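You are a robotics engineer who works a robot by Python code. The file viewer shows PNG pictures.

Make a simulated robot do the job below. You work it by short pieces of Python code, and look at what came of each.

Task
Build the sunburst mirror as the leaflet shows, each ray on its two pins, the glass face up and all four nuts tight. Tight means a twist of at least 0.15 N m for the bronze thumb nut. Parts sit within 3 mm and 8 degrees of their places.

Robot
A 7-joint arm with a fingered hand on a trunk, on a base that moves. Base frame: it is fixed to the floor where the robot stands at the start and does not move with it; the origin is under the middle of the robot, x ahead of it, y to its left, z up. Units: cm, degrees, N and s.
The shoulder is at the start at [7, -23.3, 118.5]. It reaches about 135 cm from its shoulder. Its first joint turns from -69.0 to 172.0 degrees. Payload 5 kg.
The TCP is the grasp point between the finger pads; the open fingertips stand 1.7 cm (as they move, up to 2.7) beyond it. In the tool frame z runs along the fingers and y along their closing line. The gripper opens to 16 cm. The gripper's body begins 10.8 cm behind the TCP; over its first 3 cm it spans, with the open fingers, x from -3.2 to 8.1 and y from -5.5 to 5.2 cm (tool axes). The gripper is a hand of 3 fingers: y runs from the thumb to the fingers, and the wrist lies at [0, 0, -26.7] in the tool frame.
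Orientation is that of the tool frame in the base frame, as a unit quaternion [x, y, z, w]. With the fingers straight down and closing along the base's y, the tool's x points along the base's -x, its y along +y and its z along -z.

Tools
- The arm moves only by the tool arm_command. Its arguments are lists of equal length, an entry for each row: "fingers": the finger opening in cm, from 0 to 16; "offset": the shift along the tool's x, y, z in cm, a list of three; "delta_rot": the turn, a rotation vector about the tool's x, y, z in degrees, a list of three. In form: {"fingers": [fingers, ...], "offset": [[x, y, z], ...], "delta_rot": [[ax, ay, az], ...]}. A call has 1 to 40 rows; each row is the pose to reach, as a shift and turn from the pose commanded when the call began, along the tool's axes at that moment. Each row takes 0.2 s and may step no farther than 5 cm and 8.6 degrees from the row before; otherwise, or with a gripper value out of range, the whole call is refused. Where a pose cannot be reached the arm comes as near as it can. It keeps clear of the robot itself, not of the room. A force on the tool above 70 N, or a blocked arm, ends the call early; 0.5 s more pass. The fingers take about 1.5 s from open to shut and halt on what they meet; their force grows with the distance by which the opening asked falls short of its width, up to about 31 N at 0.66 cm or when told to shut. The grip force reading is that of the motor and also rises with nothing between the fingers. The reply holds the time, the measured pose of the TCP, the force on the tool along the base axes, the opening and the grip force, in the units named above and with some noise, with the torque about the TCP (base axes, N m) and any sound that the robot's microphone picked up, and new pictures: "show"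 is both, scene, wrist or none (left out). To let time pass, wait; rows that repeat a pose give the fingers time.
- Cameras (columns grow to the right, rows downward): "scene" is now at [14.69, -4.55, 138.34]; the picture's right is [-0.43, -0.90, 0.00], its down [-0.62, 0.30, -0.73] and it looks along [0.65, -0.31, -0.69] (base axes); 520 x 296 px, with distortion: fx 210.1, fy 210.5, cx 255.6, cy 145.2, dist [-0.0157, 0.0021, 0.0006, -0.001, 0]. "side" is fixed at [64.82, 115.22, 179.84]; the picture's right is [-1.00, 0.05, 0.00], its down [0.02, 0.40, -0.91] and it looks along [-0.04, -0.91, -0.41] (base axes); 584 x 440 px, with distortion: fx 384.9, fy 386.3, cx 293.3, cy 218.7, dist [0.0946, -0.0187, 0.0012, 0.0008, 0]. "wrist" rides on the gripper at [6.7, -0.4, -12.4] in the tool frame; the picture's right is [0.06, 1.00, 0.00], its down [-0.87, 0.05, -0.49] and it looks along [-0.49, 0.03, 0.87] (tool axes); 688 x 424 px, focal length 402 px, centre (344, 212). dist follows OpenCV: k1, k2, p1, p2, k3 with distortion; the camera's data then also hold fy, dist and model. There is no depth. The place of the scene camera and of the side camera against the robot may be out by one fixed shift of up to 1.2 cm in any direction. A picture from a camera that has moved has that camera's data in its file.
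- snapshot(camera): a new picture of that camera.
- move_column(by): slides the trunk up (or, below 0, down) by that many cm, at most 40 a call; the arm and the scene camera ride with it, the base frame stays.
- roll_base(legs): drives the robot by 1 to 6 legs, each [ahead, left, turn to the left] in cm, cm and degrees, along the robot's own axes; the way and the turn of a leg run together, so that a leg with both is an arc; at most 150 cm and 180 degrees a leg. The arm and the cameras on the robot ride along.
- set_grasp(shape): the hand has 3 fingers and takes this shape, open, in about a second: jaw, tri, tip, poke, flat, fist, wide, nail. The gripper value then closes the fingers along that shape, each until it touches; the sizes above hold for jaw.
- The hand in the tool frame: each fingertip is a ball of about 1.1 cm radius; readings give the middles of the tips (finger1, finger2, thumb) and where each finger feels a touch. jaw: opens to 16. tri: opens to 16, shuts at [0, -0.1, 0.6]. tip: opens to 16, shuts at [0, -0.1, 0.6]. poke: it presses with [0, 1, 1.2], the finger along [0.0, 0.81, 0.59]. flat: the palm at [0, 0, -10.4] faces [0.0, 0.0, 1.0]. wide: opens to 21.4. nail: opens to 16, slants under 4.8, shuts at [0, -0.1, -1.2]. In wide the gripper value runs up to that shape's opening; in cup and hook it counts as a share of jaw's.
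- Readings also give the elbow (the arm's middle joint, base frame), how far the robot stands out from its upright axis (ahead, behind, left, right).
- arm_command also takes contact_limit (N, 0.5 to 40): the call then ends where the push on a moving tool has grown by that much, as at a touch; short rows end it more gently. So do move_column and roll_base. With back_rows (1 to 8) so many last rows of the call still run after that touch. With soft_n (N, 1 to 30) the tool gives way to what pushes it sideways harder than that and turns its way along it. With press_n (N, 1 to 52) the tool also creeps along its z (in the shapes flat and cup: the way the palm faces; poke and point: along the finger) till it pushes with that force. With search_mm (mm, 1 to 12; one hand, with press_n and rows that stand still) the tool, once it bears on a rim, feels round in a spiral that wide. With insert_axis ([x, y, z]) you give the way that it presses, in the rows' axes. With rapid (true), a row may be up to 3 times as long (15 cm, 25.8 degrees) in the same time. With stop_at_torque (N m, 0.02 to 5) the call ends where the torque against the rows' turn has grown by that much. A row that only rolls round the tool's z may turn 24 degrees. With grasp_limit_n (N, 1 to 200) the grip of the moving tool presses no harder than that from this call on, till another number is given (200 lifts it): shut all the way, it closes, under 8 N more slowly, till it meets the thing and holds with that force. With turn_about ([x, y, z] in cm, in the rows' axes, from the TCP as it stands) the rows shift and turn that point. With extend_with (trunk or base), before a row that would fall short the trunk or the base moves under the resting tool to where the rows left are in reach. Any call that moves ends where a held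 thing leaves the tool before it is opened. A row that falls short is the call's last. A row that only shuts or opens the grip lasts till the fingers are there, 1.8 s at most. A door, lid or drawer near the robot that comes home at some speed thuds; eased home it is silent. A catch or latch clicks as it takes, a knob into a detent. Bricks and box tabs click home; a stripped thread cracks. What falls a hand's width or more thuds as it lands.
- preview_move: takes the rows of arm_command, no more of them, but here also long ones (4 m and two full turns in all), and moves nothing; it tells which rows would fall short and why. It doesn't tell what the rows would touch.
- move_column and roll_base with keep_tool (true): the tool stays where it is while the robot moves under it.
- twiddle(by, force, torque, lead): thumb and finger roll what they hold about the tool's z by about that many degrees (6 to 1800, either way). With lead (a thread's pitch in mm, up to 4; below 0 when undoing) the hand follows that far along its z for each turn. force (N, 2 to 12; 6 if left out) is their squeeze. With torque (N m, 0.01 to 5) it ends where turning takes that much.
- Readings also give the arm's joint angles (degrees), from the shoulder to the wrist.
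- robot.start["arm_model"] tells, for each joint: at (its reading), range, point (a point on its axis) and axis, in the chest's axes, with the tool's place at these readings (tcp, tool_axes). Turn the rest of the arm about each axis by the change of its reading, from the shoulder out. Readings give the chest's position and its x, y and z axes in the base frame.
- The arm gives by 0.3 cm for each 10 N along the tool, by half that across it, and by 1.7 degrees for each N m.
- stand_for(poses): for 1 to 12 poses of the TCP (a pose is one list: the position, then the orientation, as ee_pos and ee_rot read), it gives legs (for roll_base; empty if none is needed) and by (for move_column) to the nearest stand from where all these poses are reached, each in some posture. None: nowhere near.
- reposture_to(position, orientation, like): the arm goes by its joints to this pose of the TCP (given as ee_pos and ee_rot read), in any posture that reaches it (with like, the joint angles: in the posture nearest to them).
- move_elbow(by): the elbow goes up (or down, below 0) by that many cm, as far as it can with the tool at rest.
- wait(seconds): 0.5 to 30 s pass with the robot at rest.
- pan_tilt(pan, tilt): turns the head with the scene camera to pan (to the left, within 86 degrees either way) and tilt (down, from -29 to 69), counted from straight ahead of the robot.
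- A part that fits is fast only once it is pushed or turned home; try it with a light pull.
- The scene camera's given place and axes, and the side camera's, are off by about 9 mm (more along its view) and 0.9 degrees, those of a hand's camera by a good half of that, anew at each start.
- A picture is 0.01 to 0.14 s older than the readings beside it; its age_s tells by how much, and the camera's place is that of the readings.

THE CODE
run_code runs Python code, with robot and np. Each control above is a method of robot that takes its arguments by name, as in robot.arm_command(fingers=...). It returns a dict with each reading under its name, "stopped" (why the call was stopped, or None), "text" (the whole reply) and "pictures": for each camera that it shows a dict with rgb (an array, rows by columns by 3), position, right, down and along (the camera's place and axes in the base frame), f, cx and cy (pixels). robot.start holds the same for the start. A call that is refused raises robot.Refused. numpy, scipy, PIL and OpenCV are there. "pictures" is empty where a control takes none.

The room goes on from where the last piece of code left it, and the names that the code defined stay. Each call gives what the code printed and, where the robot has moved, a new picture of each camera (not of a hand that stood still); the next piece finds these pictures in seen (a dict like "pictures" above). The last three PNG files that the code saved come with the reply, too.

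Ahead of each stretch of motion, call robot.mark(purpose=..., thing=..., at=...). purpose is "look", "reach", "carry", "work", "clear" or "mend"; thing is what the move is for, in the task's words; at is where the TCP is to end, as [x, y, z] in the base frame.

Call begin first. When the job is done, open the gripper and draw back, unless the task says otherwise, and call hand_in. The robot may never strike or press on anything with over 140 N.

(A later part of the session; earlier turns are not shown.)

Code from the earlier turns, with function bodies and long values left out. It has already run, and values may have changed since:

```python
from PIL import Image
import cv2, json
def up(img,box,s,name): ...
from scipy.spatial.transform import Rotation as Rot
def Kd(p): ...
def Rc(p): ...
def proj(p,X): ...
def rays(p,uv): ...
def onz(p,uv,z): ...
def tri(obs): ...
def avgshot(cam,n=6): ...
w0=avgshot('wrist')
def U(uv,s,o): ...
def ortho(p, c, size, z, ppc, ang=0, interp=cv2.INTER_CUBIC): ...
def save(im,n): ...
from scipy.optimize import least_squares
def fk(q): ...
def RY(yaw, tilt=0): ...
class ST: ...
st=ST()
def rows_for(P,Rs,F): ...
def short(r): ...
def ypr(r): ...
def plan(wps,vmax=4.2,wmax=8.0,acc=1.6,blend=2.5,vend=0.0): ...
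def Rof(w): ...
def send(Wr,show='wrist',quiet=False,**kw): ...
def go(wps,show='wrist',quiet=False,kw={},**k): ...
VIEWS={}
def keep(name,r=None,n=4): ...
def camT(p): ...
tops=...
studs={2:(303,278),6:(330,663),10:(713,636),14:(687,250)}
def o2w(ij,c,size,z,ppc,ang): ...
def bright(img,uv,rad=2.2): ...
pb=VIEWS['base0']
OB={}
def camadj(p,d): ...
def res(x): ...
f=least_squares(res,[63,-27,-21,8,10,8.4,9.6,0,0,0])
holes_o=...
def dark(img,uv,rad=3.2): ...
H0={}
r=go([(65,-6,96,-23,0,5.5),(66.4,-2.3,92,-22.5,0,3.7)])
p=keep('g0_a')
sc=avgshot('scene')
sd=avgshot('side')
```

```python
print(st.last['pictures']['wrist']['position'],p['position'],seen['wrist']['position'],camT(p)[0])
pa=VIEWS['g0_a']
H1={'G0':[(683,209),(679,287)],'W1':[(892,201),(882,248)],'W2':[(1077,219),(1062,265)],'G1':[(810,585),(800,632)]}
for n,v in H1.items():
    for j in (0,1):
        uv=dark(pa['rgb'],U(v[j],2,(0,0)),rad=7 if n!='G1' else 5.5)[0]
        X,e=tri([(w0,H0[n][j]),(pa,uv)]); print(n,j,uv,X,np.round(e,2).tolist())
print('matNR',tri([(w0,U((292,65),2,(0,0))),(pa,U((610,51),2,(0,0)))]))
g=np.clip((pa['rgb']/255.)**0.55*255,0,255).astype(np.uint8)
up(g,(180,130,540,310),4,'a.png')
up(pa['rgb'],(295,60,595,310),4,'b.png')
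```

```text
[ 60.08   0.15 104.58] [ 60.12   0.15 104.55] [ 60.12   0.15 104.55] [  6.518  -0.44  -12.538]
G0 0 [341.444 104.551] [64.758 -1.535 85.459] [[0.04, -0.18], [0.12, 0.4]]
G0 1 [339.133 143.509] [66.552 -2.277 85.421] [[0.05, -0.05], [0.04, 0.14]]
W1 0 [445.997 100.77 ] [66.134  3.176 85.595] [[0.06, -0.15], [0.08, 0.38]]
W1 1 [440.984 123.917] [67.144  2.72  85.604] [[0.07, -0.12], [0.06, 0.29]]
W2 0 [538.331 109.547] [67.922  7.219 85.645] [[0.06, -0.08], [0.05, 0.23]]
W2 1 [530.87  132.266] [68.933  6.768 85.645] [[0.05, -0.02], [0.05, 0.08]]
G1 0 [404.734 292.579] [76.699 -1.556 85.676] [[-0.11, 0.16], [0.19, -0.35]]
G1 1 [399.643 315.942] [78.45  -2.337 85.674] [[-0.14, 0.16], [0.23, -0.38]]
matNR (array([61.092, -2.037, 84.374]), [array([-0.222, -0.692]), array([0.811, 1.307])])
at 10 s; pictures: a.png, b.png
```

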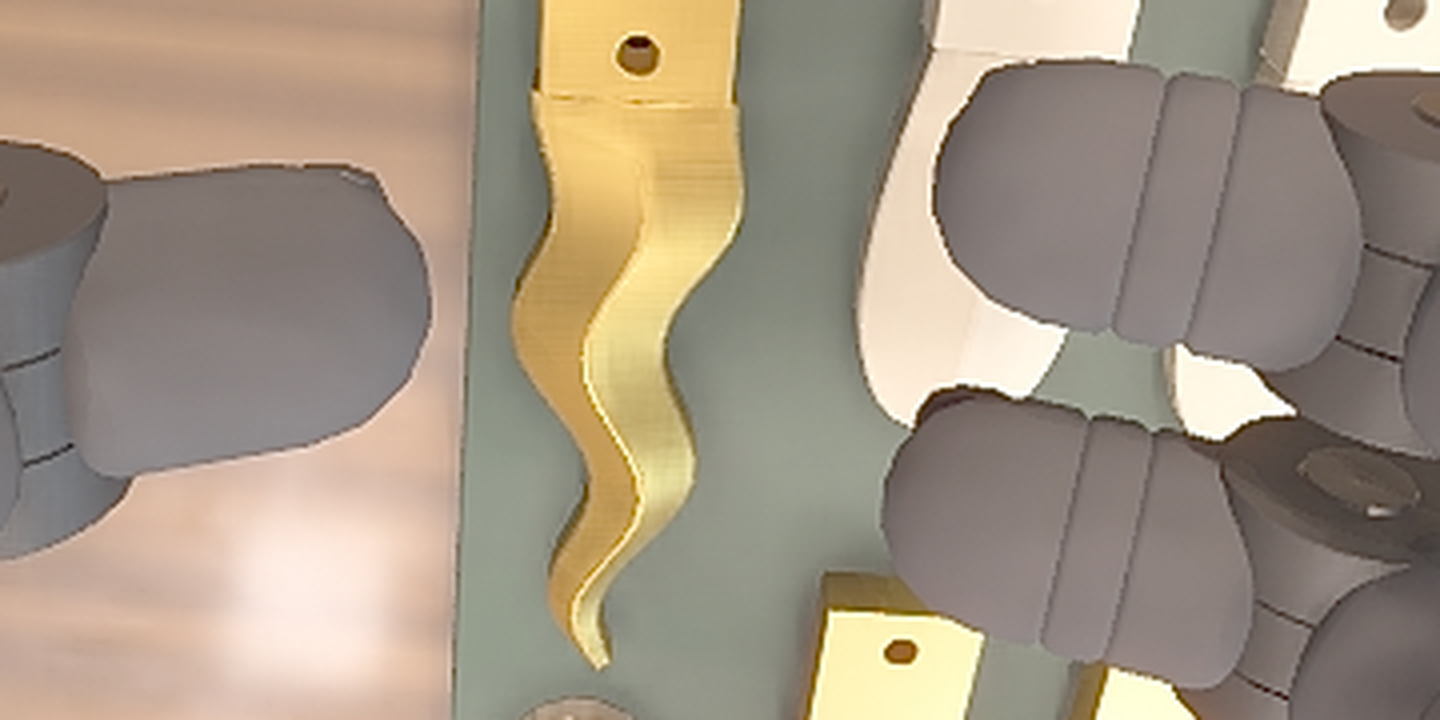

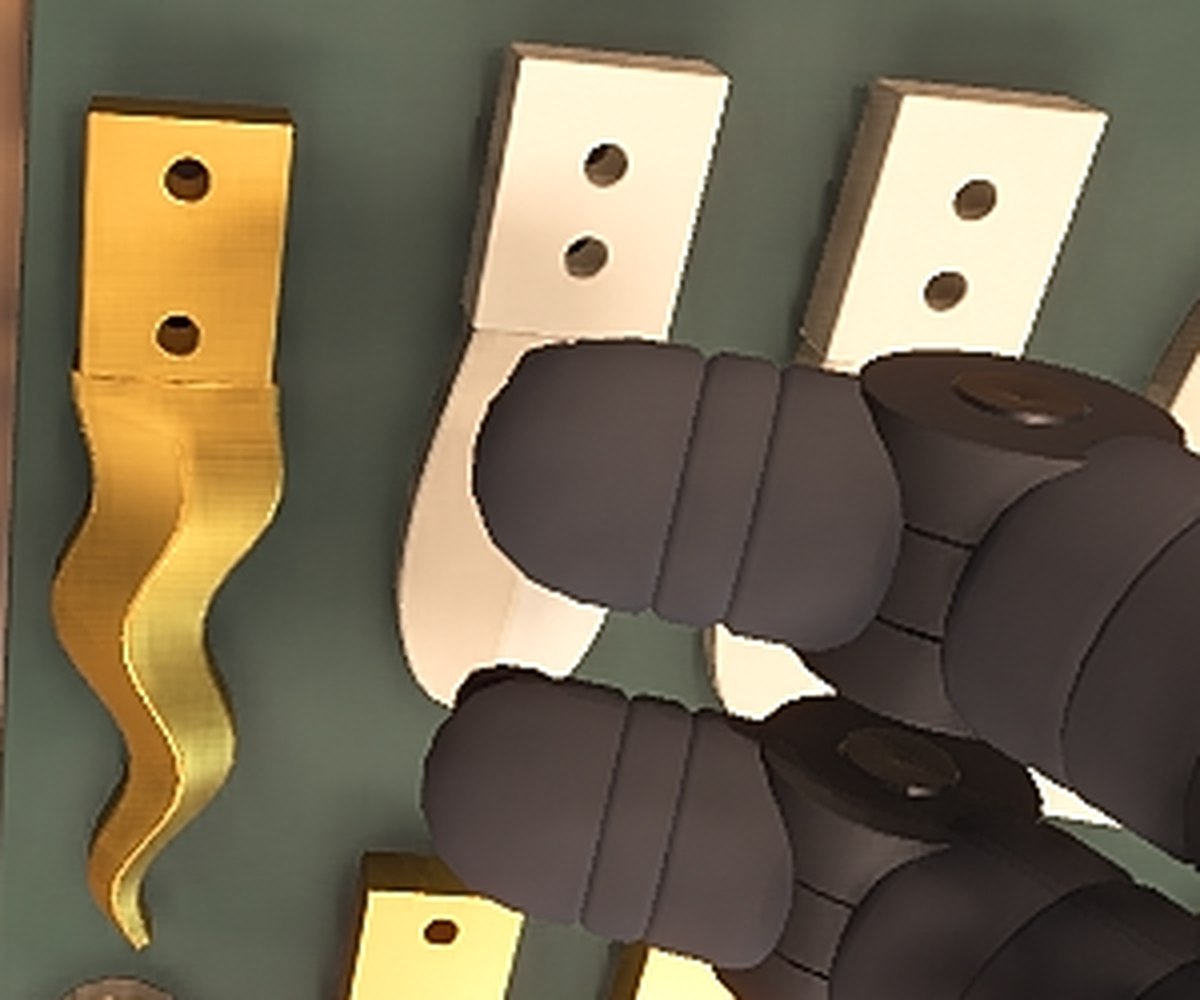

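```python
CT=np.array([6.6,-0.41,-12.5]); CR=np.mean([camT(v)[1] for v in VIEWS.values()],0); CR=Rot.from_matrix(CR).as_matrix()
toolcam=dict(f=401.5,cx=344.,cy=212.,position=CT,right=CR[:,0],down=CR[:,1],along=CR[:,2])
def onplane(p,uv,ax,val):
    v=rays(p,uv); t=(val-p['position'][ax])/v[:,ax]; return p['position']+v*t[:,None]
print('tips proj',proj(toolcam,[[1.57,2.92,-1.27],[-1.48,2.93,-1.17],[0.05,-3.22,-1.39]]))
for nm,uv,x in [('f1 cap',(550,159),2.75),('f2 cap',(519,250),-0.25),('th cap',(163,180),1.3)]:
    print(nm,onplane(toolcam,uv,0,x))
print('front f1',onplane(toolcam,(413,176),0,1.5),'front f2',onplane(toolcam,(401,257),0,-1.5),'thumb',onplane(toolcam,(287.5,205),0,0))
B=lambda uv:U(uv,4,(295,60))
def height(p,top,bot,ztop):
    X=onz(p,top,ztop)[0]; f=least_squares(lambda h:proj(p,X-[0,0,h[0]])[0]-bot,[1.]); return f.x,f.fun
print('W2',height(pa,B((903,95)),B((878,80)),85.6),'W1',height(pa,B((522,57)),B((512,44)),85.6),'G0',height(pa,B((90,112)),B((91,98)),85.45),'G1',height(pa,B((368,888)),B((364,853)),85.65))
def local(p,pts,h0,h1,z):
    A,Bb=onz(p,[h0,h1],z); u=(Bb-A)/np.linalg.norm(Bb-A); v=np.array([-u[1],u[0],0]); X=onz(p,pts,z)-(A+Bb)/2; return np.c_[X@u,X@v],np.linalg.norm(Bb-A)
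print(local(pa,[B(x) for x in [(90,112),(294,124),(78,372),(273,384),(165,180),(210,180),(140,945)]],(341.444,104.551),(339.133,143.509),85.44))
print(local(pa,[B(x) for x in [(522,57),(729,77),(473,328),(668,338),(583,163),(628,163)]],(445.997,100.77),(440.984,123.917),85.6))
c=onz(pa,[(341.444,104.551),(339.133,143.509)],85.44).mean(0)
im=ortho(pa,c[:2]+4*np.array([np.cos(np.radians(-22.5)),np.sin(np.radians(-22.5))]),(12,16),85.2,60,-22.5)
im=np.ascontiguousarray(im)
for i in range(17): cv2.line(im,(0,i*60),(720,i*60),(0,0,255),1)
for i in range(13): cv2.line(im,(i*60,0),(i*60,960),(0,0,255),1)
save(im,'a.png')
```

```text
tips proj [[441.393 180.74 ]
 [425.073 259.282]
 [242.767 214.621]]
f1 cap [[ 2.75   5.612 -2.001]]
f2 cap [[-0.25   5.522 -2.14 ]]
th cap [[ 1.3   -5.394 -1.76 ]]
front f1 [[ 1.5    2.11  -0.875]] front f2 [[-1.5    2.103 -1.079]] thumb [[ 0.    -1.906 -0.501]]
W2 (array([0.797]), array([-0.114,  0.206])) W1 (array([0.742]), array([-0.247,  0.228])) G0 (array([0.723]), array([0.647, 0.17 ])) G1 (array([0.84]), array([-0.228,  0.033]))
(array([[-1.689, -1.182],
       [-1.701,  1.198],
       [ 1.523, -1.238],
       [ 1.531,  1.229],
       [-0.956, -0.27 ],
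       [-0.989,  0.263],
       [10.866, -0.037]]), np.float64(1.941010693921808))
(array([[-1.666, -1.213],
       [-1.669,  1.181],
       [ 1.558, -1.199],
       [ 1.462,  1.225],
       [-0.555, -0.273],
       [-0.604,  0.251]]), np.float64(1.1132865114037527))
at 10 s; pictures: a.png
```

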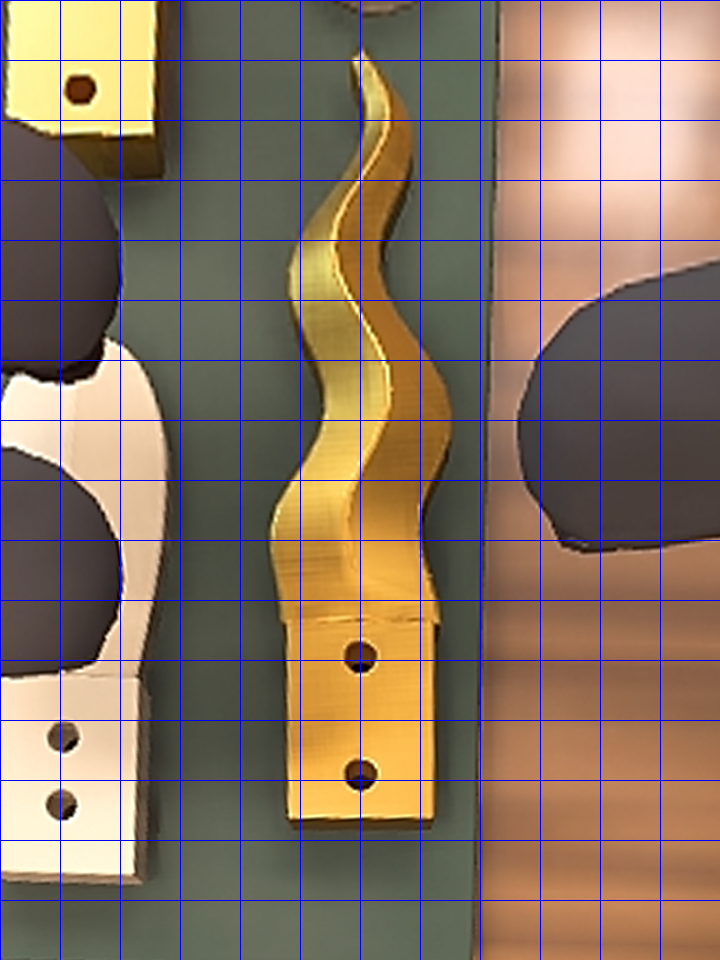

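```python
a=Image.fromarray(pa['rgb'][90:200,570:688]).resize((118*7,110*7),Image.LANCZOS); b=Image.fromarray(pa['rgb'][300:410,290:370]).resize((80*7,110*7),Image.LANCZOS)
c=Image.new('RGB',(1390,770));c.paste(a,(0,0));c.paste(b,(830,0));c.save('a.png')
robot.mark(purpose='reach',thing='gold ray 1',at=[66.8,-2.4,86.4])
r=robot.set_grasp(shape='tip'); st.f=16.; short(r); print(r['fingertips'])
u=np.array([np.cos(np.radians(-22.5)),np.sin(np.radians(-22.5))])
tgt=np.array([65.655,-1.906])+1.3*u
st.p=np.array(r['ee_pos'])
r=go([(*tgt,90.5,-22.5,0,3.3)])
print(r['text'])
p=keep('g0_b'); print(p['position'],r['pictures']['wrist']['position'],tgt)
up(p['rgb'],(0,0,688,424),2,'b.png')
sc=avgshot('scene');up(sc['rgb'],(140,90,240,200),9,'c.png')
```

```text
t 10.7 pos [66.44, -1.89, 92.02] ypr [-22.37   0.02   0.11] F [0.3, 0.8, -0.3] T [0.02, 0.03, 0.01] open 15.65 gf 0.0 stop None
   q [123.3, 19.4, -121.3, 115.2, -59.8, 20.2, 115.0] elbow [53.25, -38.9, 146.42] chest [0.45, -0.36, 118.54]
[[1.47, 8.93, 0.6], [-1.52, 8.96, 0.74], [-0.03, -8.93, 0.67]]
t 13.7 pos [66.7, -2.6, 90.59] ypr [-22.37   0.02   0.11] F [0.0, -0.2, -0.7] T [0.02, -0.02, 0.01] open 3.14 gf 0.1 stop None
   q [122.6, 19.6, -122.3, 115.2, -59.1, 19.2, 114.5] elbow [53.55, -39.21, 146.01] chest [0.48, -0.23, 118.32]
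t: 13.7
ee_pos: [66.7, -2.6, 90.59]
ee_rot: [0.194, 0.981, 0.001, 0.0]
ft_force: [0.0, -0.2, -0.7]
wrist_torque: [0.02, -0.02, 0.01]
opening: 3.14
grasp_force: 0.1
shape: tip
fingertips: [[1.44, 2.31, 0.58], [-1.56, 2.31, 0.52], [0.02, -2.57, 0.42]]
joint angles: [122.6, 19.6, -122.3, 115.2, -59.1, 19.2, 114.5]
elbow: [53.55, -39.21, 146.01]
joints allow a turn about the tool's z of: [60.0, -290.0]
trunk travel left (down, up): [-57.5, 36.5]
robot x, y, heading: [-0.24, -0.13, -0.0]
stands out: [72.1, 28.0, 28.0, 48.5]
chest position: [0.48, -0.23, 118.32]
chest axes: [[1.0, 0.0, -0.0045], [0.0, 1.0, 0.0026], [0.0045, -0.0026, 1.0]]
head pan, tilt: [-25.6, 43.2]
[ 60.36  -0.35 103.07] [ 60.36  -0.35 103.07] [66.856 -2.403]
at 14 s; pictures: scene, wrist, side, a.png, b.png, c.png
```

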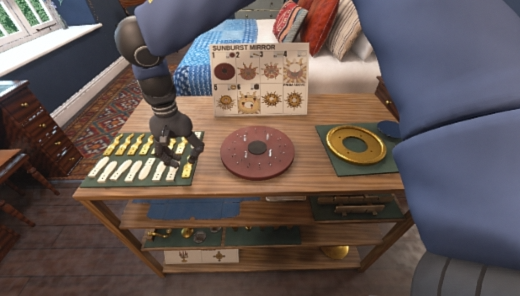

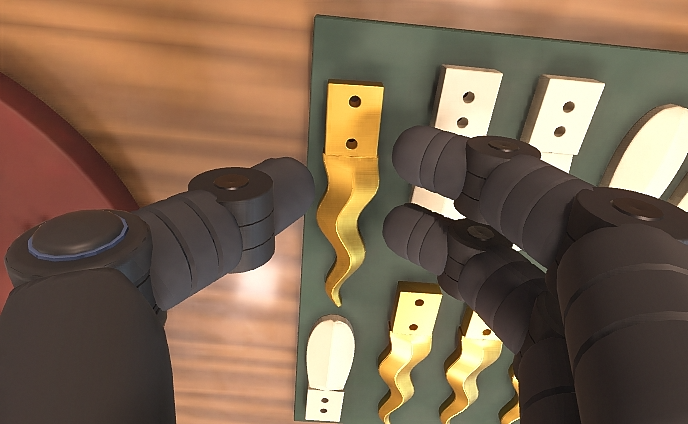

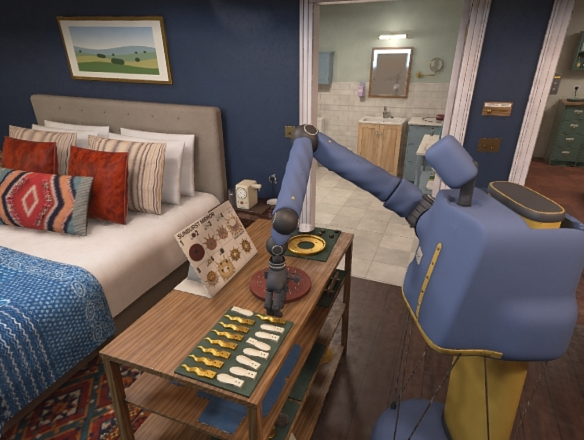

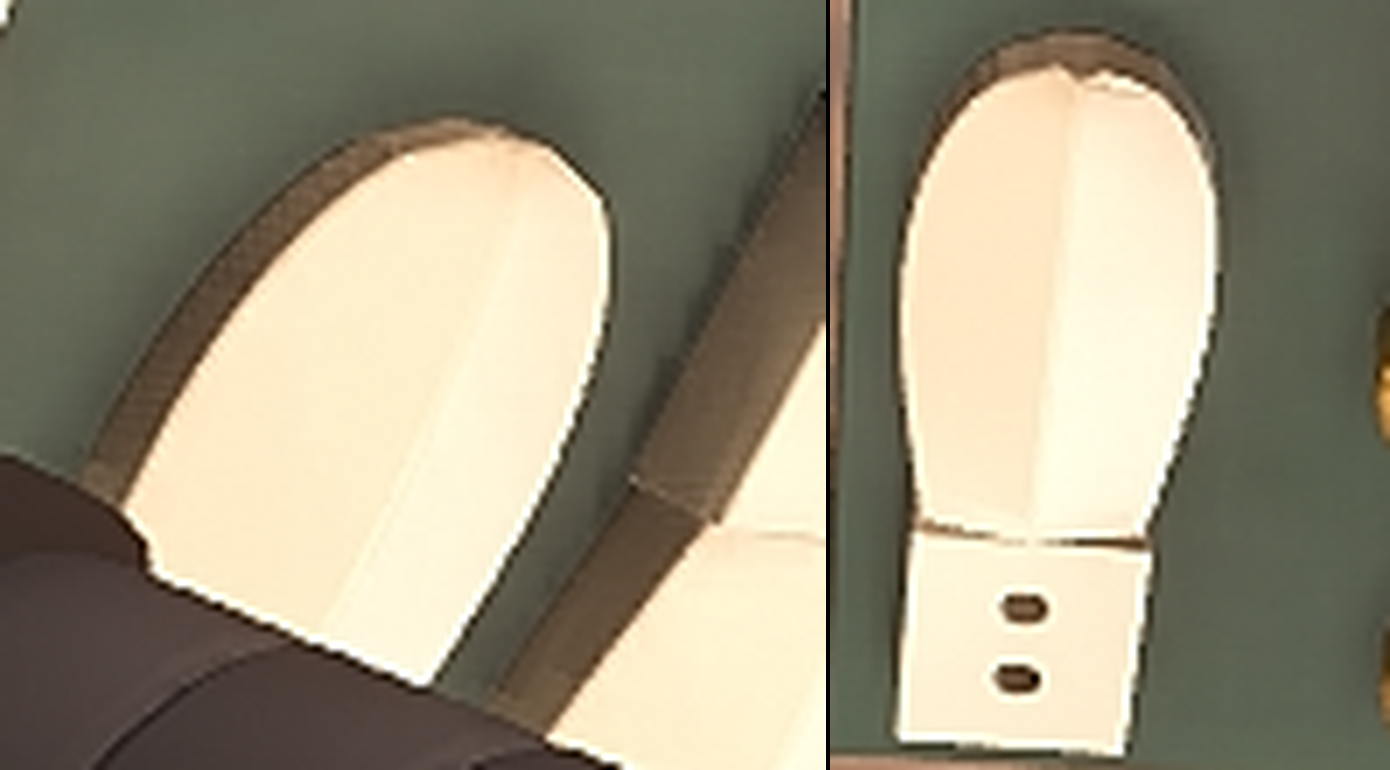

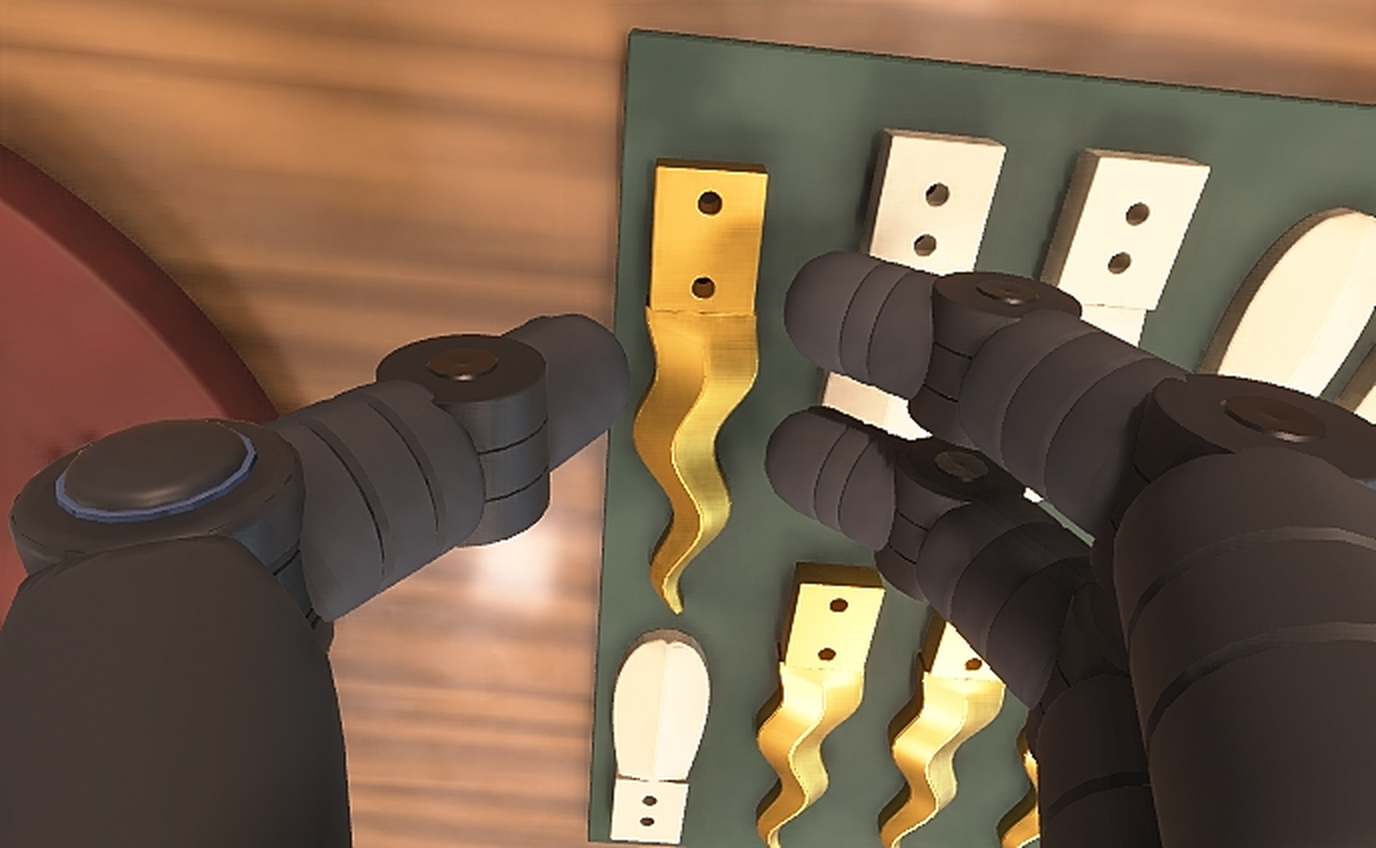

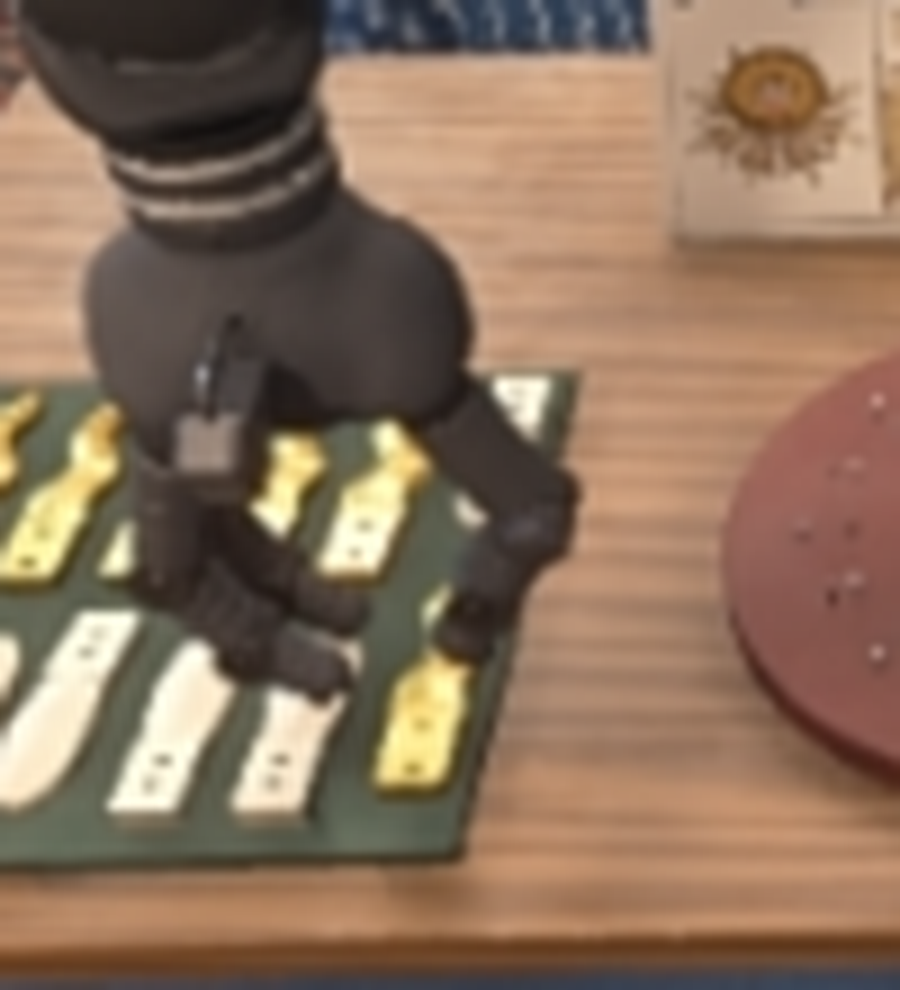

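```python
pb2=VIEWS['g0_b']
for nm,uv,x in [('f1 cap',(505,146),2.75),('f2 cap',(481,232),-0.25),('th cap',(231,182),1.3)]:
    print(nm,onplane(toolcam,uv,0,x))
def drawballs(im,tips,s,o=(0,0),rad=1.1):
    for c in tips:
        c=np.array(c);d=c-toolcam['position'];L=np.linalg.norm(d);d/=L
        a=np.cross(d,[1,0,0]);a/=np.linalg.norm(a);b=np.cross(d,a)
        t=np.linspace(0,2*np.pi,80);P=c+rad*(np.cos(t)[:,None]*a+np.sin(t)[:,None]*b)
        uv=(proj(toolcam,P)-o+0.5)*s
        cv2.polylines(im,[uv.round().astype(np.int32)],True,(0,255,0),1)
g=np.clip((pb2['rgb']/255.)**0.6*255,0,255).astype(np.uint8)
im=np.array(up(g,(230,70,490,280),5,'a.png')); drawballs(im,st.last['fingertips'],5,(230,70)); save(im,'a.png')
H2={'G0':[(710,202),(703,287)],'W1':[(937,194),(925,243)],'W2':[(1137,213),(1119,262)],'G1':[(838,605),(827,653)]}
for n,v in H2.items():
    for j in (0,1):
        uv=dark(pb2['rgb'],U(v[j],2,(0,0)),rad=7.5 if n!='G1' else 5.5)[0]
        X,e=tri([(w0,H0[n][j]),(pb2,uv)]); print(n,j,uv,X,np.round(e,2).tolist(), 'tool',Rot.from_quat(pb2['ee_rot']).inv().apply(X-pb2['position'])+CT)
```

```text
f1 cap [[ 2.75   4.648 -1.123]]
f2 cap [[-0.25   4.607 -1.176]]
th cap [[ 1.3   -3.44  -1.637]]
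G0 0 [354.559 101.232] [64.605 -1.28  86.018] [[0.05, -0.56], [0.3, 1.33]] tool [2.314 0.313 4.552]
G0 1 [351.236 143.506] [66.368 -2.016 85.941] [[0.17, -0.57], [0.11, 1.39]] tool [0.403 0.303 4.628]
W1 0 [468.272  96.948] [65.999  3.309 85.964] [[0.12, -0.6], [0.17, 1.53]] tool [2.772 5.087 4.615]
W1 1 [462.111 122.173] [66.996  2.859 85.965] [[0.17, -0.61], [0.1, 1.55]] tool [1.679 5.05  4.614]
W2 0 [568.261 106.612] [67.794  7.297 85.923] [[0.16, -0.54], [0.02, 1.43]] tool [2.63  9.457 4.665]
W2 1 [559.219 131.128] [68.792  6.854 85.916] [[0.19, -0.55], [-0.02, 1.43]] tool [1.538 9.427 4.672]
G1 0 [418.876 302.225] [76.511 -1.376 85.897] [[0.51, -0.42], [-0.46, 1.17]] tool [-8.733  4.755  4.677]
G1 1 [412.958 326.71 ] [78.265 -2.154 85.875] [[0.53, -0.39], [-0.5, 1.08]] tool [-10.65    4.703   4.698]
at 14 s; pictures: a.png
```

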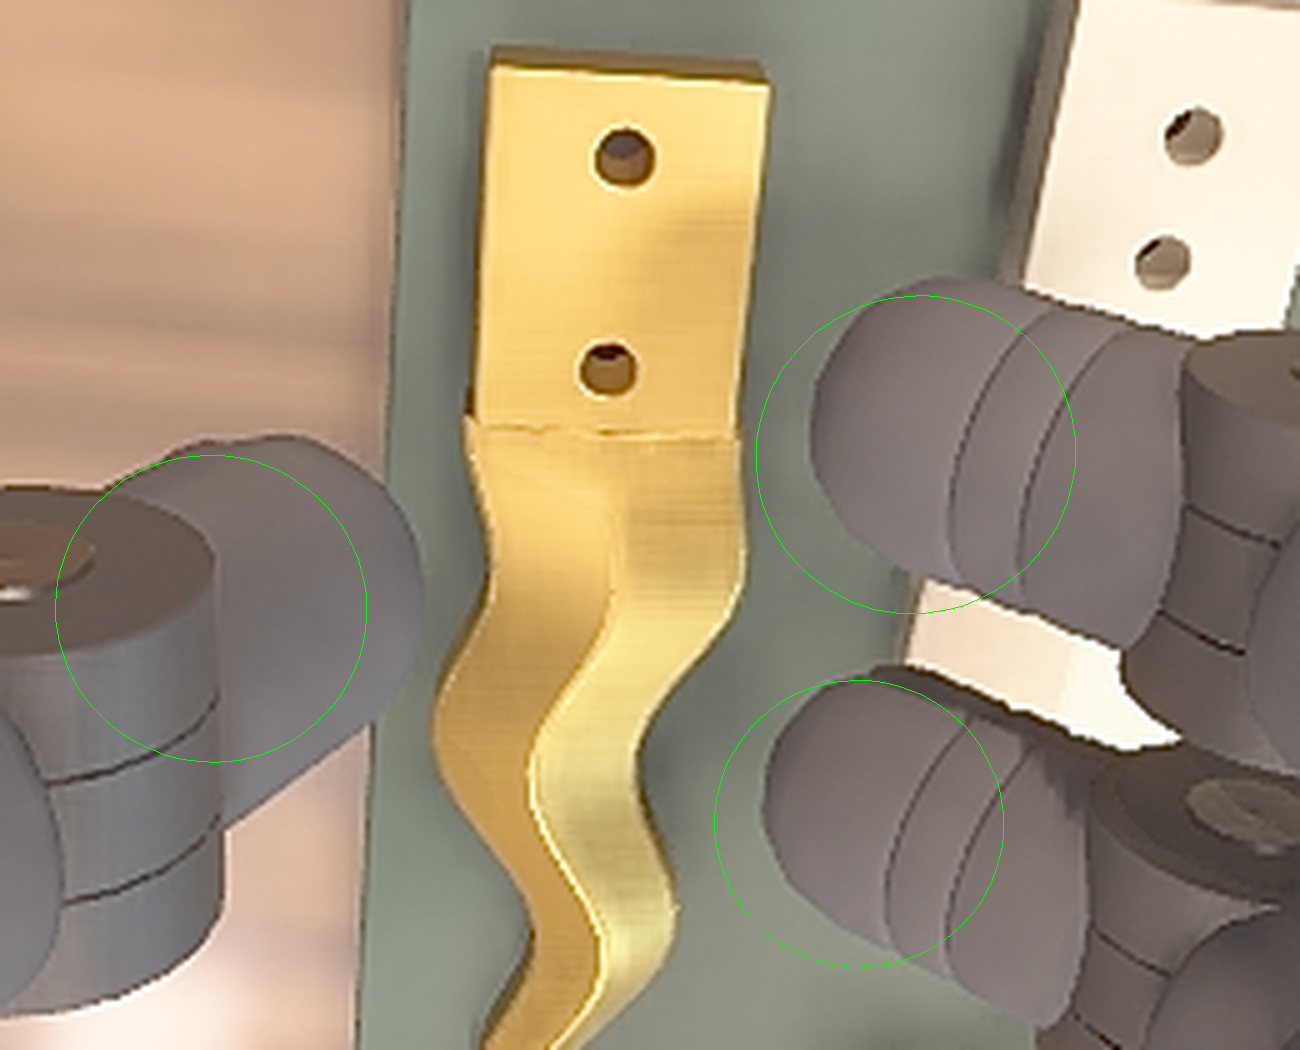

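```python
from scipy.ndimage import map_coordinates, gaussian_filter
def edgepts(img,c,rad,angs,span=6,sign=1):
    g=gaussian_filter(img.astype(float),(0.6,0.6,0)); out=[]
    for a in np.radians(angs):
        t=np.arange(rad-span,rad+span,0.1); d=np.array([np.cos(a),np.sin(a)]); P=c+t[:,None]*d
        v=np.stack([map_coordinates(g[...,k],[P[:,1],P[:,0]],order=1) for k in range(3)],1)
        gr=np.linalg.norm(v[10:]-v[:-10],axis=1); i=np.argmax(gr); out.append(P[i+5])
    return np.array(out)
def tcam(d):
    q=camadj(toolcam,d); return q
d0=[0,0,0,-0.38,0.14,0]
SIL=[]
for view,tips,angs in [(pb2,pb2['r']['fingertips'],[range(130,271,10),range(130,231,10),range(-80,51,10)]),(VIEWS['base0'],[[1.48,9.0,0.7],[-1.48,9.0,0.7],[0,-9.19,0.56]],[range(150,271,10),range(160,261,10),range(-80,21,10)])]:
    for c,an in zip(tips,angs):
        q=tcam(d0); uv=proj(q,c)[0]; rad=401.5*1.07/((np.array(c)-q['position'])@q['along'])
        SIL.append((np.array(c),edgepts(view['rgb'],uv,rad*(1 if view is pb2 else 1.08),list(an))))
def rs(x):
    q=tcam([0,0,0,*x[:3]]); e=[]
    for c,P in SIL:
        v=rays(q,P); w=c-q['position']; e+=list(np.linalg.norm(w-(v@w)[:,None]*v,axis=1)-x[3])
    return np.array(e)
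f=least_squares(rs,[-0.38,0.14,0,1.07],loss='soft_l1',f_scale=0.03); print(f.x,np.std(f.fun),np.median(np.abs(f.fun)))
i=0
for c,P in SIL: print(c,np.round(f.fun[i:i+len(P)],2)); i+=len(P)
print(tcam([0,0,0,*f.x[:3]])['position'])
```

```text
[-0.425  0.102  0.232  1.131] 0.04209686141046971 0.029254089599090705
[1.44 2.31 0.58] [-0.06 -0.03 -0.02  0.02  0.04  0.04  0.05  0.06  0.04  0.05  0.06  0.03  0.   -0.   -0.1 ]
[-1.56  2.31  0.52] [-0.07 -0.04 -0.02 -0.01  0.03  0.06  0.04  0.06  0.06  0.04  0.05]
[ 0.02 -2.57  0.42] [-0.01 -0.01 -0.02 -0.02 -0.   -0.01 -0.01 -0.03 -0.02 -0.04  0.01 -0.02  0.01  0.09]
[1.48 9.   0.7 ] [-0.04 -0.03 -0.03 -0.01  0.02  0.01 -0.   -0.01 -0.01 -0.02 -0.03 -0.04 -0.05]
[-1.48  9.    0.7 ] [-0.    0.01  0.   -0.02 -0.01 -0.03 -0.05 -0.07 -0.09 -0.1  -0.12]
[ 0.   -9.19  0.56] [0.02 0.04 0.02 0.03 0.03 0.03 0.03 0.02 0.02 0.03 0.05]
[  6.37   -0.821 -12.348]
at 14 s; pictures: none, as the robot has not moved
```

```python
HE=np.array([0,0,0,-0.425,0.102,0.232])
def cam(p,d=None):
    q=camadj(p,HE)
    if d is not None:   # d: rotation (deg, base axes, about the camera), shift (base axes)
        R=Rot.from_rotvec(np.radians(d[:3])).as_matrix(); M=Rc(q)@R.T; q['right'],q['down'],q['along']=M; q['position']=q['position']+d[3:6]
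    return q
NAMES=list(holes_o.keys())+['W0']
MO={'start':{(n,j):H0[n][j] for n in H0 for j in (0,1)}}
def grab(view,d,s=2):
    return {(n,j):dark(view['rgb'],U(v[j],s,(0,0)),rad=rd)[0] for n,(v,rd) in d.items() for j in (0,1) if v[j] is not None}
MO['g0_a']=grab(pa,{'G0':(H1['G0'],7),'W1':(H1['W1'],7),'W2':(H1['W2'],7),'G1':(H1['G1'],5.5),'G2':([None,(938,642)],5),'W0':([(633,794),(636,774)],4.2)})
MO['g0_b']=grab(pb2,{'G0':(H2['G0'],7.5),'W1':(H2['W1'],7.5),'W2':(H2['W2'],7.5),'G1':(H2['G1'],5.5),'W0':([(647,821),(650,801)],4.2)})
SP={'G':1.9,'W':1.1}
def holes(x,kind,z):
    u=np.array([np.cos(np.radians(x[2])),np.sin(np.radians(x[2]))])*SP[kind]/2
    return np.array([[*(x[:2]-u),z],[*(x[:2]+u),z]])
MAT={}
for n in NAMES:
    v='start' if n!='W0' else 'g0_a'
    X=onz(cam(VIEWS[v]),[MO[v][(n,0)],MO[v][(n,1)]],85.5); d=X[1]-X[0]; MAT[n]=np.array([*X.mean(0)[:2],np.degrees(np.arctan2(d[1],d[0]))])
def matBA(verbose=True):
    vs=list(MO.keys()); nN=len(NAMES)
    def res(x):
        z=x[0]; e=[]
        for i,v in enumerate(vs):
            q=cam(VIEWS[v],x[1+3*nN+6*i:7+3*nN+6*i])
            P=[holes(x[1+3*NAMES.index(n):4+3*NAMES.index(n)],n[0],z)[j] for (n,j) in MO[v]]
            e+=list(((proj(q,P)-np.array(list(MO[v].values())))/0.15).ravel())
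        d=x[1+3*nN:].reshape(-1,6); return np.r_[e,(d[:,:3]/0.3).ravel(),(d[:,3:]/0.15).ravel()]
    x0=np.r_[85.5,np.concatenate([MAT[n] for n in NAMES]),np.zeros(6*len(vs))]
    f=least_squares(res,x0,loss='soft_l1',f_scale=2)
    for i,n in enumerate(NAMES): MAT[n]=f.x[1+3*i:4+3*i]
    D=dict(zip(vs,f.x[1+3*nN:].reshape(-1,6)))
    if verbose: print('z',f.x[0],'rms',np.std(f.fun)*0.15); [print(k,v) for k,v in D.items()]
    return f.x[0],D
ZT,D=matBA()
for n in NAMES: print(n,MAT[n])
def toolpose(q):
    # TCP pose from a corrected camera
    tc=tcam(HE); Rm=Rc(q).T@Rc(tc); return q['position']-Rm@tc['position'],Rot.from_matrix(Rm)
for v in D: P,R=toolpose(cam(VIEWS[v],D[v])); print(v,P,VIEWS[v]['ee_pos'],toolpose(cam(VIEWS[v]))[0],R.inv().apply(holes(MAT['G0'],'G',ZT)-P))
```

```text
z 85.60647929631979 rms 0.04944885193073566
start [ 0.033  0.231 -0.011 -0.091 -0.026  0.069]
g0_a [ 0.03   0.124 -0.042  0.02   0.128 -0.057]
g0_b [ 0.074  0.142 -0.058  0.069 -0.097 -0.011]
G0 [ 65.562  -2.197 -22.465]
G1 [ 77.464  -2.286 -24.126]
G2 [ 79.268   1.734 -23.714]
G3 [ 81.071   5.74  -25.037]
G4 [ 82.876   9.767 -24.011]
G5 [ 84.685  13.805 -23.366]
G6 [ 86.545  17.755 -23.719]
G7 [ 88.303  21.857 -23.748]
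W1 [ 66.58    2.58  -24.254]
W2 [ 68.378   6.59  -24.101]
W3 [ 76.104   8.13  149.329]
W4 [ 71.978  14.636 -24.339]
W5 [ 74.638  18.899 -36.556]
W6 [ 75.586  22.691 -22.197]
W7 [ 79.314  25.652 -28.866]
W0 [ 83.439 -10.147 155.428]
start [ 62.437  17.449 114.792] [ 62.61  17.44 114.71] [ 62.577  17.469 114.748] [[ -2.361 -19.31   29.159]
 [ -4.116 -20.037  29.151]]
g0_a [66.37  -1.855 91.979] [66.32 -1.9  92.01] [66.378 -1.985 92.051] [[ 1.553 -0.62   6.377]
 [-0.347 -0.621  6.373]]
g0_b [66.668 -2.565 90.546] [66.7  -2.6  90.59] [66.631 -2.478 90.575] [[ 2.102 -0.086  4.944]
 [ 0.202 -0.087  4.94 ]]
at 14 s; pictures: none, as the robot has not moved
```

```python
TC=tcam(HE)
def cam(p,d=None):
    R=Rot.from_quat(p['ee_rot']); q=dict(p); q['position']=p['ee_pos']+R.apply(TC['position']); M=R.apply(Rc(TC)); q['right'],q['down'],q['along']=M
    if d is not None:
        Rm=Rot.from_rotvec(np.radians(d[:3])).as_matrix(); M=Rc(q)@Rm.T; q['right'],q['down'],q['along']=M; q['position']=q['position']+d[3:6]
    return q
ZT,D=matBA()
def hd(a): return np.array([np.cos(np.radians(a)),np.sin(np.radians(a))])
P,R=toolpose(cam(pb2,D['g0_b'])); print(P,R.inv().apply(holes(MAT['G0'],'G',ZT)-P))
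tg=MAT['G0'][:2]+1.8*hd(MAT['G0'][2])+0.1*hd(MAT['G0'][2]+90); print(tg)
dl=np.r_[tg,87.9]-P
r=go([(*(st.p+dl),st.yaw,0,3.3)])
p=keep('g0_c')
def auto(view,names,d=None,z=None):
    q=cam(view,d); o={}
    for n in names:
        Hh=holes(MAT[n],n[0],z or ZT); uv=proj(q,Hh)
        for j in (0,1):
            rad=401.5*0.27/((Hh[j]-q['position'])@q['along'])
            if not(12<uv[j,0]<676 and 12<uv[j,1]<412): continue
            x0,y0=uv[j].round().astype(int); n_=int(rad*1.8)
            patch=view['rgb'][max(0,y0-n_):y0+n_+1,max(0,x0-n_):x0+n_+1,0]
            if np.mean(patch>150)<0.55: continue
            a,c=dark(view['rgb'],uv[j],rad*1.5); a,c=dark(view['rgb'],a,rad*1.25)
            if c>50 and np.linalg.norm(a-uv[j])<rad*1.3: o[(n,j)]=a
    return o
MO['g0_c']=auto(p,NAMES); print(MO['g0_c']); ZT,D=matBA()
P,R=toolpose(cam(p,D['g0_c'])); print(P,R.inv().apply(holes(MAT['G0'],'G',ZT)-P),r['fingertips'])
```

```text
z 85.58327659392309 rms 0.04751725618690177
start [ 0.042  0.177  0.002 -0.097 -0.019  0.095]
g0_a [-0.035  0.16  -0.051  0.095  0.022 -0.038]
g0_b [ 0.047  0.119 -0.066  0.002 -0.003 -0.053]
[66.674 -2.6   90.523] [[ 2.1   -0.085  4.945]
 [ 0.2   -0.086  4.94 ]]
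[67.272 -2.821]
t 14.9 pos [67.32, -2.79, 88.07] ypr [-22.37   0.02   0.11] F [0.0, -0.6, 0.2] T [-0.04, 0.0, -0.01] open 3.24 gf 0.1 stop None
   q [120.4, 19.5, -123.2, 114.3, -58.6, 17.1, 113.6] elbow [54.3, -39.46, 143.93] chest [0.47, -0.23, 118.33]
{('G0', 0): array([358.683,  99.32 ]), ('G0', 1): array([354.678, 148.771]), ('G1', 0): array([430.383, 327.051]), ('G1', 1): array([423.174, 353.559]), ('G2', 1): array([505.313, 358.728]), ('W1', 0): array([492.731,  94.341]), ('W1', 1): array([484.761, 124.064]), ('W2', 0): array([610.152, 105.561]), ('W2', 1): array([598.155, 134.339])}
z 85.60674670026089 rms 0.04935543896125035
start [ 0.054  0.17   0.023 -0.114  0.007  0.133]
g0_a [-0.032  0.153 -0.031  0.088  0.051 -0.01 ]
g0_b [ 0.074  0.089 -0.043 -0.011  0.019 -0.031]
g0_c [ 0.048  0.172 -0.071  0.034 -0.079 -0.084]
[67.314 -2.866 87.966] [[ 2.814 -0.049  2.369]
 [ 0.914 -0.05   2.362]] [[1.45, 2.66, 0.68], [-1.5, 2.7, 0.73], [-0.05, -2.89, 0.45]]
at 15 s; pictures: scene, wrist, side
```

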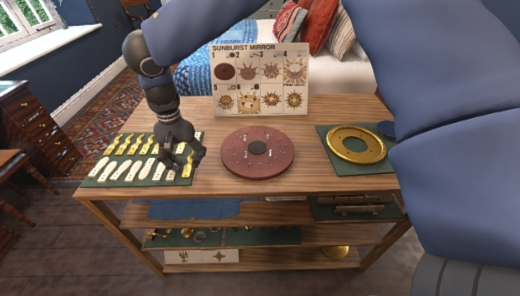

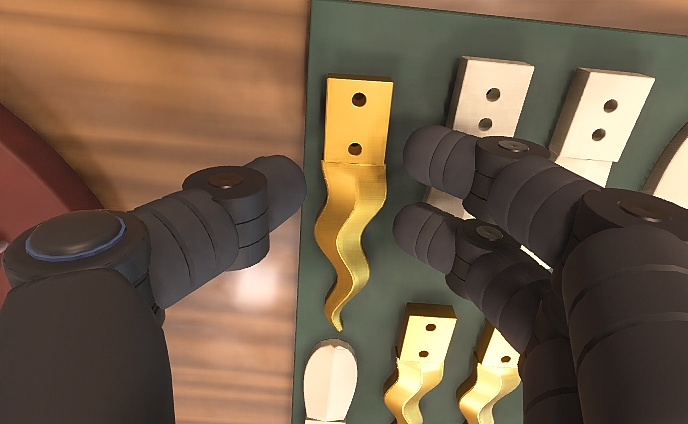

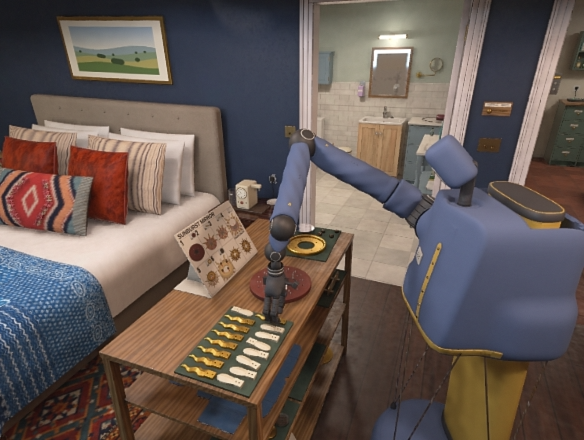

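```python
def down(steps,dxy=(0,0),f=None,nlat=2,**kw):
    W=[];z=st.p[2]
    for i,s in enumerate(steps):
        z-=s; a=min(1,(i+1)/nlat); W.append([st.p[0]+a*dxy[0],st.p[1]+a*dxy[1],z,st.yaw,st.tilt,st.f if f is None else f])
    return send(W,**kw)
r=down([0.3,0.35,0.25]+[0.14]*7,dxy=-0.33*hd(st.yaw+90),contact_limit=2.5)
print(r['text'])
p=keep('g0_d')
MO['g0_d']=auto(p,['W1','W2','G1','G2','G0']); ZT,D=matBA(False)
P,R=toolpose(cam(p,D['g0_d'])); print(ZT,P,R.inv().apply(holes(MAT['G0'],'G',ZT)-P))
up(p['rgb'],(200,50,560,350),3.5,'a.png')
```

```text
t 17.0 pos [67.26, -3.27, 86.64] ypr [-22.37   0.02   0.11] F [1.2, 0.4, 0.8] T [-0.01, -0.02, 0.02] open 3.24 gf 0.0 stop stopped in row 8: the force on the tool changed by as much as was asked; the commanded pose now lies on the row's line, as far along as the tool got
   q [119.7, 19.5, -124.2, 114.6, -57.7, 15.9, 113.6] elbow [54.94, -39.06, 143.41] chest [0.5, -0.36, 118.45]
t: 17.0
ee_pos: [67.26, -3.27, 86.64]
ee_rot: [0.194, 0.981, 0.001, 0.0]
ft_force: [1.2, 0.4, 0.8]
wrist_torque: [-0.01, -0.02, 0.02]
opening: 3.24
grasp_force: 0.0
shape: tip
fingertips: [[1.45, 2.67, 0.6], [-1.56, 2.71, 0.65], [-0.05, -2.89, 0.45]]
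touch: [[1.48, 2.52, 1.93], [-1.45, 2.48, 1.8], -]
joint angles: [119.7, 19.5, -124.2, 114.6, -57.7, 15.9, 113.6]
elbow: [54.94, -39.06, 143.41]
joints allow a turn about the tool's z of: [60.0, -290.0]
trunk travel left (down, up): [-57.6, 36.4]
robot x, y, heading: [-0.24, -0.13, -0.0]
stands out: [72.7, 28.0, 28.0, 48.5]
chest position: [0.5, -0.36, 118.45]
chest axes: [[1.0, 0.0, -0.0046], [0.0, 1.0, 0.0026], [0.0046, -0.0026, 1.0]]
head pan, tilt: [-25.6, 43.2]
stopped in row 8: the force on the tool changed by as much as was asked; the commanded pose now lies on the row's line, as far along as the tool got
85.60185330712879 [67.264 -3.241 86.609] [[2.931 0.313 1.02 ]
 [1.031 0.312 1.013]]
at 17 s; pictures: scene, wrist, side, a.png
```

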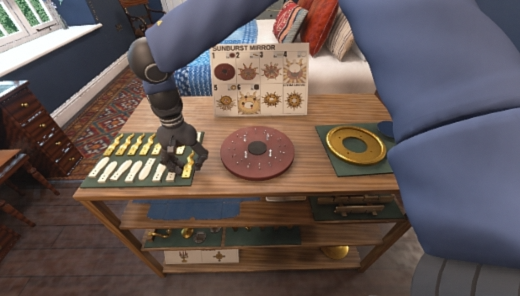

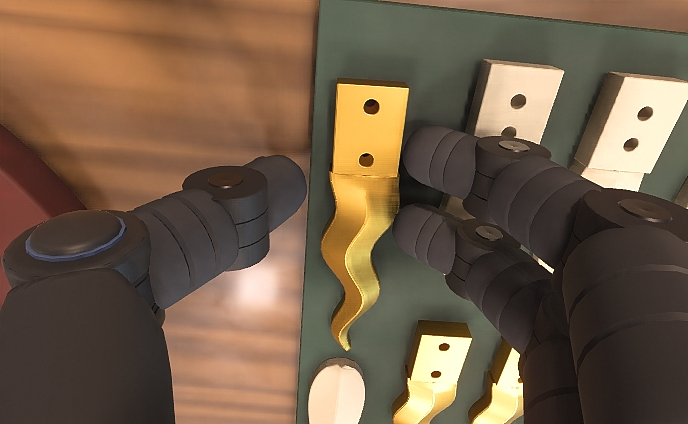

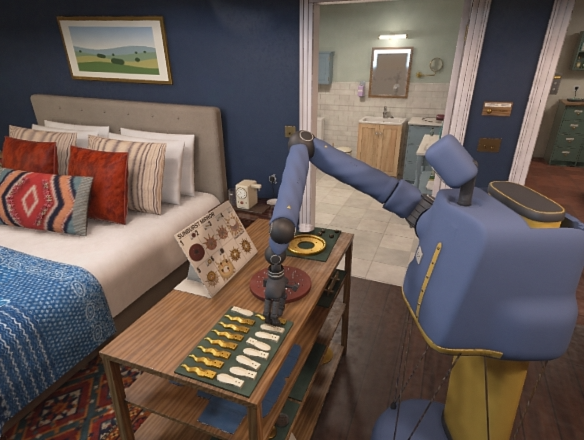

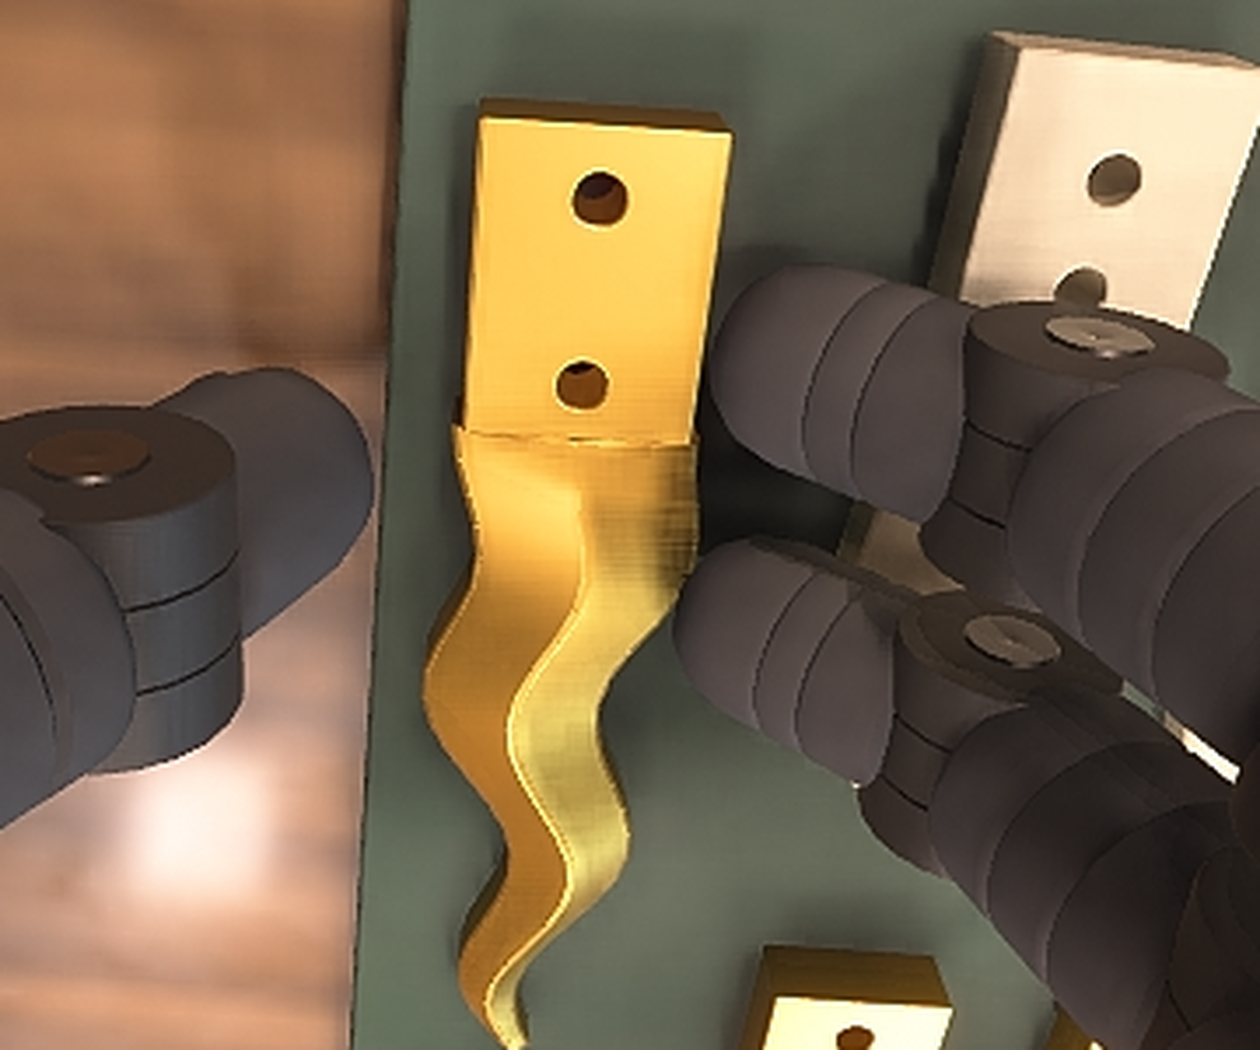

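```python
p0=st.p.copy(); u=hd(st.yaw)
W=[[*(p0[:2]-0.4*u),p0[2]+0.06,st.yaw,0,3.3],[*(p0[:2]-0.75*u),p0[2]+0.03,st.yaw,0,3.3]]
r=send(W,show=None)
r=send([[*st.p,st.yaw,0,0]],grasp_limit_n=8,press_n=2); print(r['text'])
p=keep('g0_e'); up(p['rgb'],(200,50,560,350),3.5,'a.png')
```

```text
t 17.7 pos [66.62, -3.11, 86.71] ypr [-22.37   0.02   0.11] F [1.3, 0.3, 0.4] T [0.0, 0.02, 0.02] open 3.29 gf 0.1 stop None
   q [119.7, 19.5, -123.8, 115.4, -57.9, 15.6, 114.4] elbow [54.93, -38.85, 143.66] chest [0.5, -0.36, 118.44]
t 19.2 pos [66.54, -3.0, 86.82] ypr [-22.37   0.02   0.11] F [1.2, -1.1, 3.7] T [-0.03, -0.02, 0.01] open 1.78 gf 4.9 stop None
   q [119.7, 19.4, -123.7, 115.4, -57.9, 15.6, 114.4] elbow [54.92, -39.19, 143.63] chest [0.48, -0.37, 118.45]
t: 19.2
ee_pos: [66.54, -3.0, 86.82]
ee_rot: [0.194, 0.981, 0.001, 0.0]
ft_force: [1.2, -1.1, 3.7]
wrist_torque: [-0.03, -0.02, 0.01]
opening: 1.78
grasp_force: 4.9
shape: tip
fingertips: [[1.51, 1.9, 0.6], [-1.45, 2.17, 0.63], [-0.04, -2.07, 0.47]]
touch: [[1.53, 1.03, 1.02], [-1.41, 1.32, 1.13], [0.06, -1.33, 0.96]]
joint angles: [119.7, 19.4, -123.7, 115.4, -57.9, 15.6, 114.4]
elbow: [54.92, -39.19, 143.63]
joints allow a turn about the tool's z of: [60.0, -290.0]
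trunk travel left (down, up): [-57.6, 36.4]
robot x, y, heading: [-0.24, -0.13, -0.0]
stands out: [71.8, 28.0, 28.0, 48.5]
chest position: [0.48, -0.37, 118.45]
chest axes: [[1.0, 0.0, -0.0044], [0.0, 1.0, 0.0027], [0.0044, -0.0027, 1.0]]
head pan, tilt: [-25.6, 43.2]
at 19 s; pictures: scene, wrist, side, a.png
```

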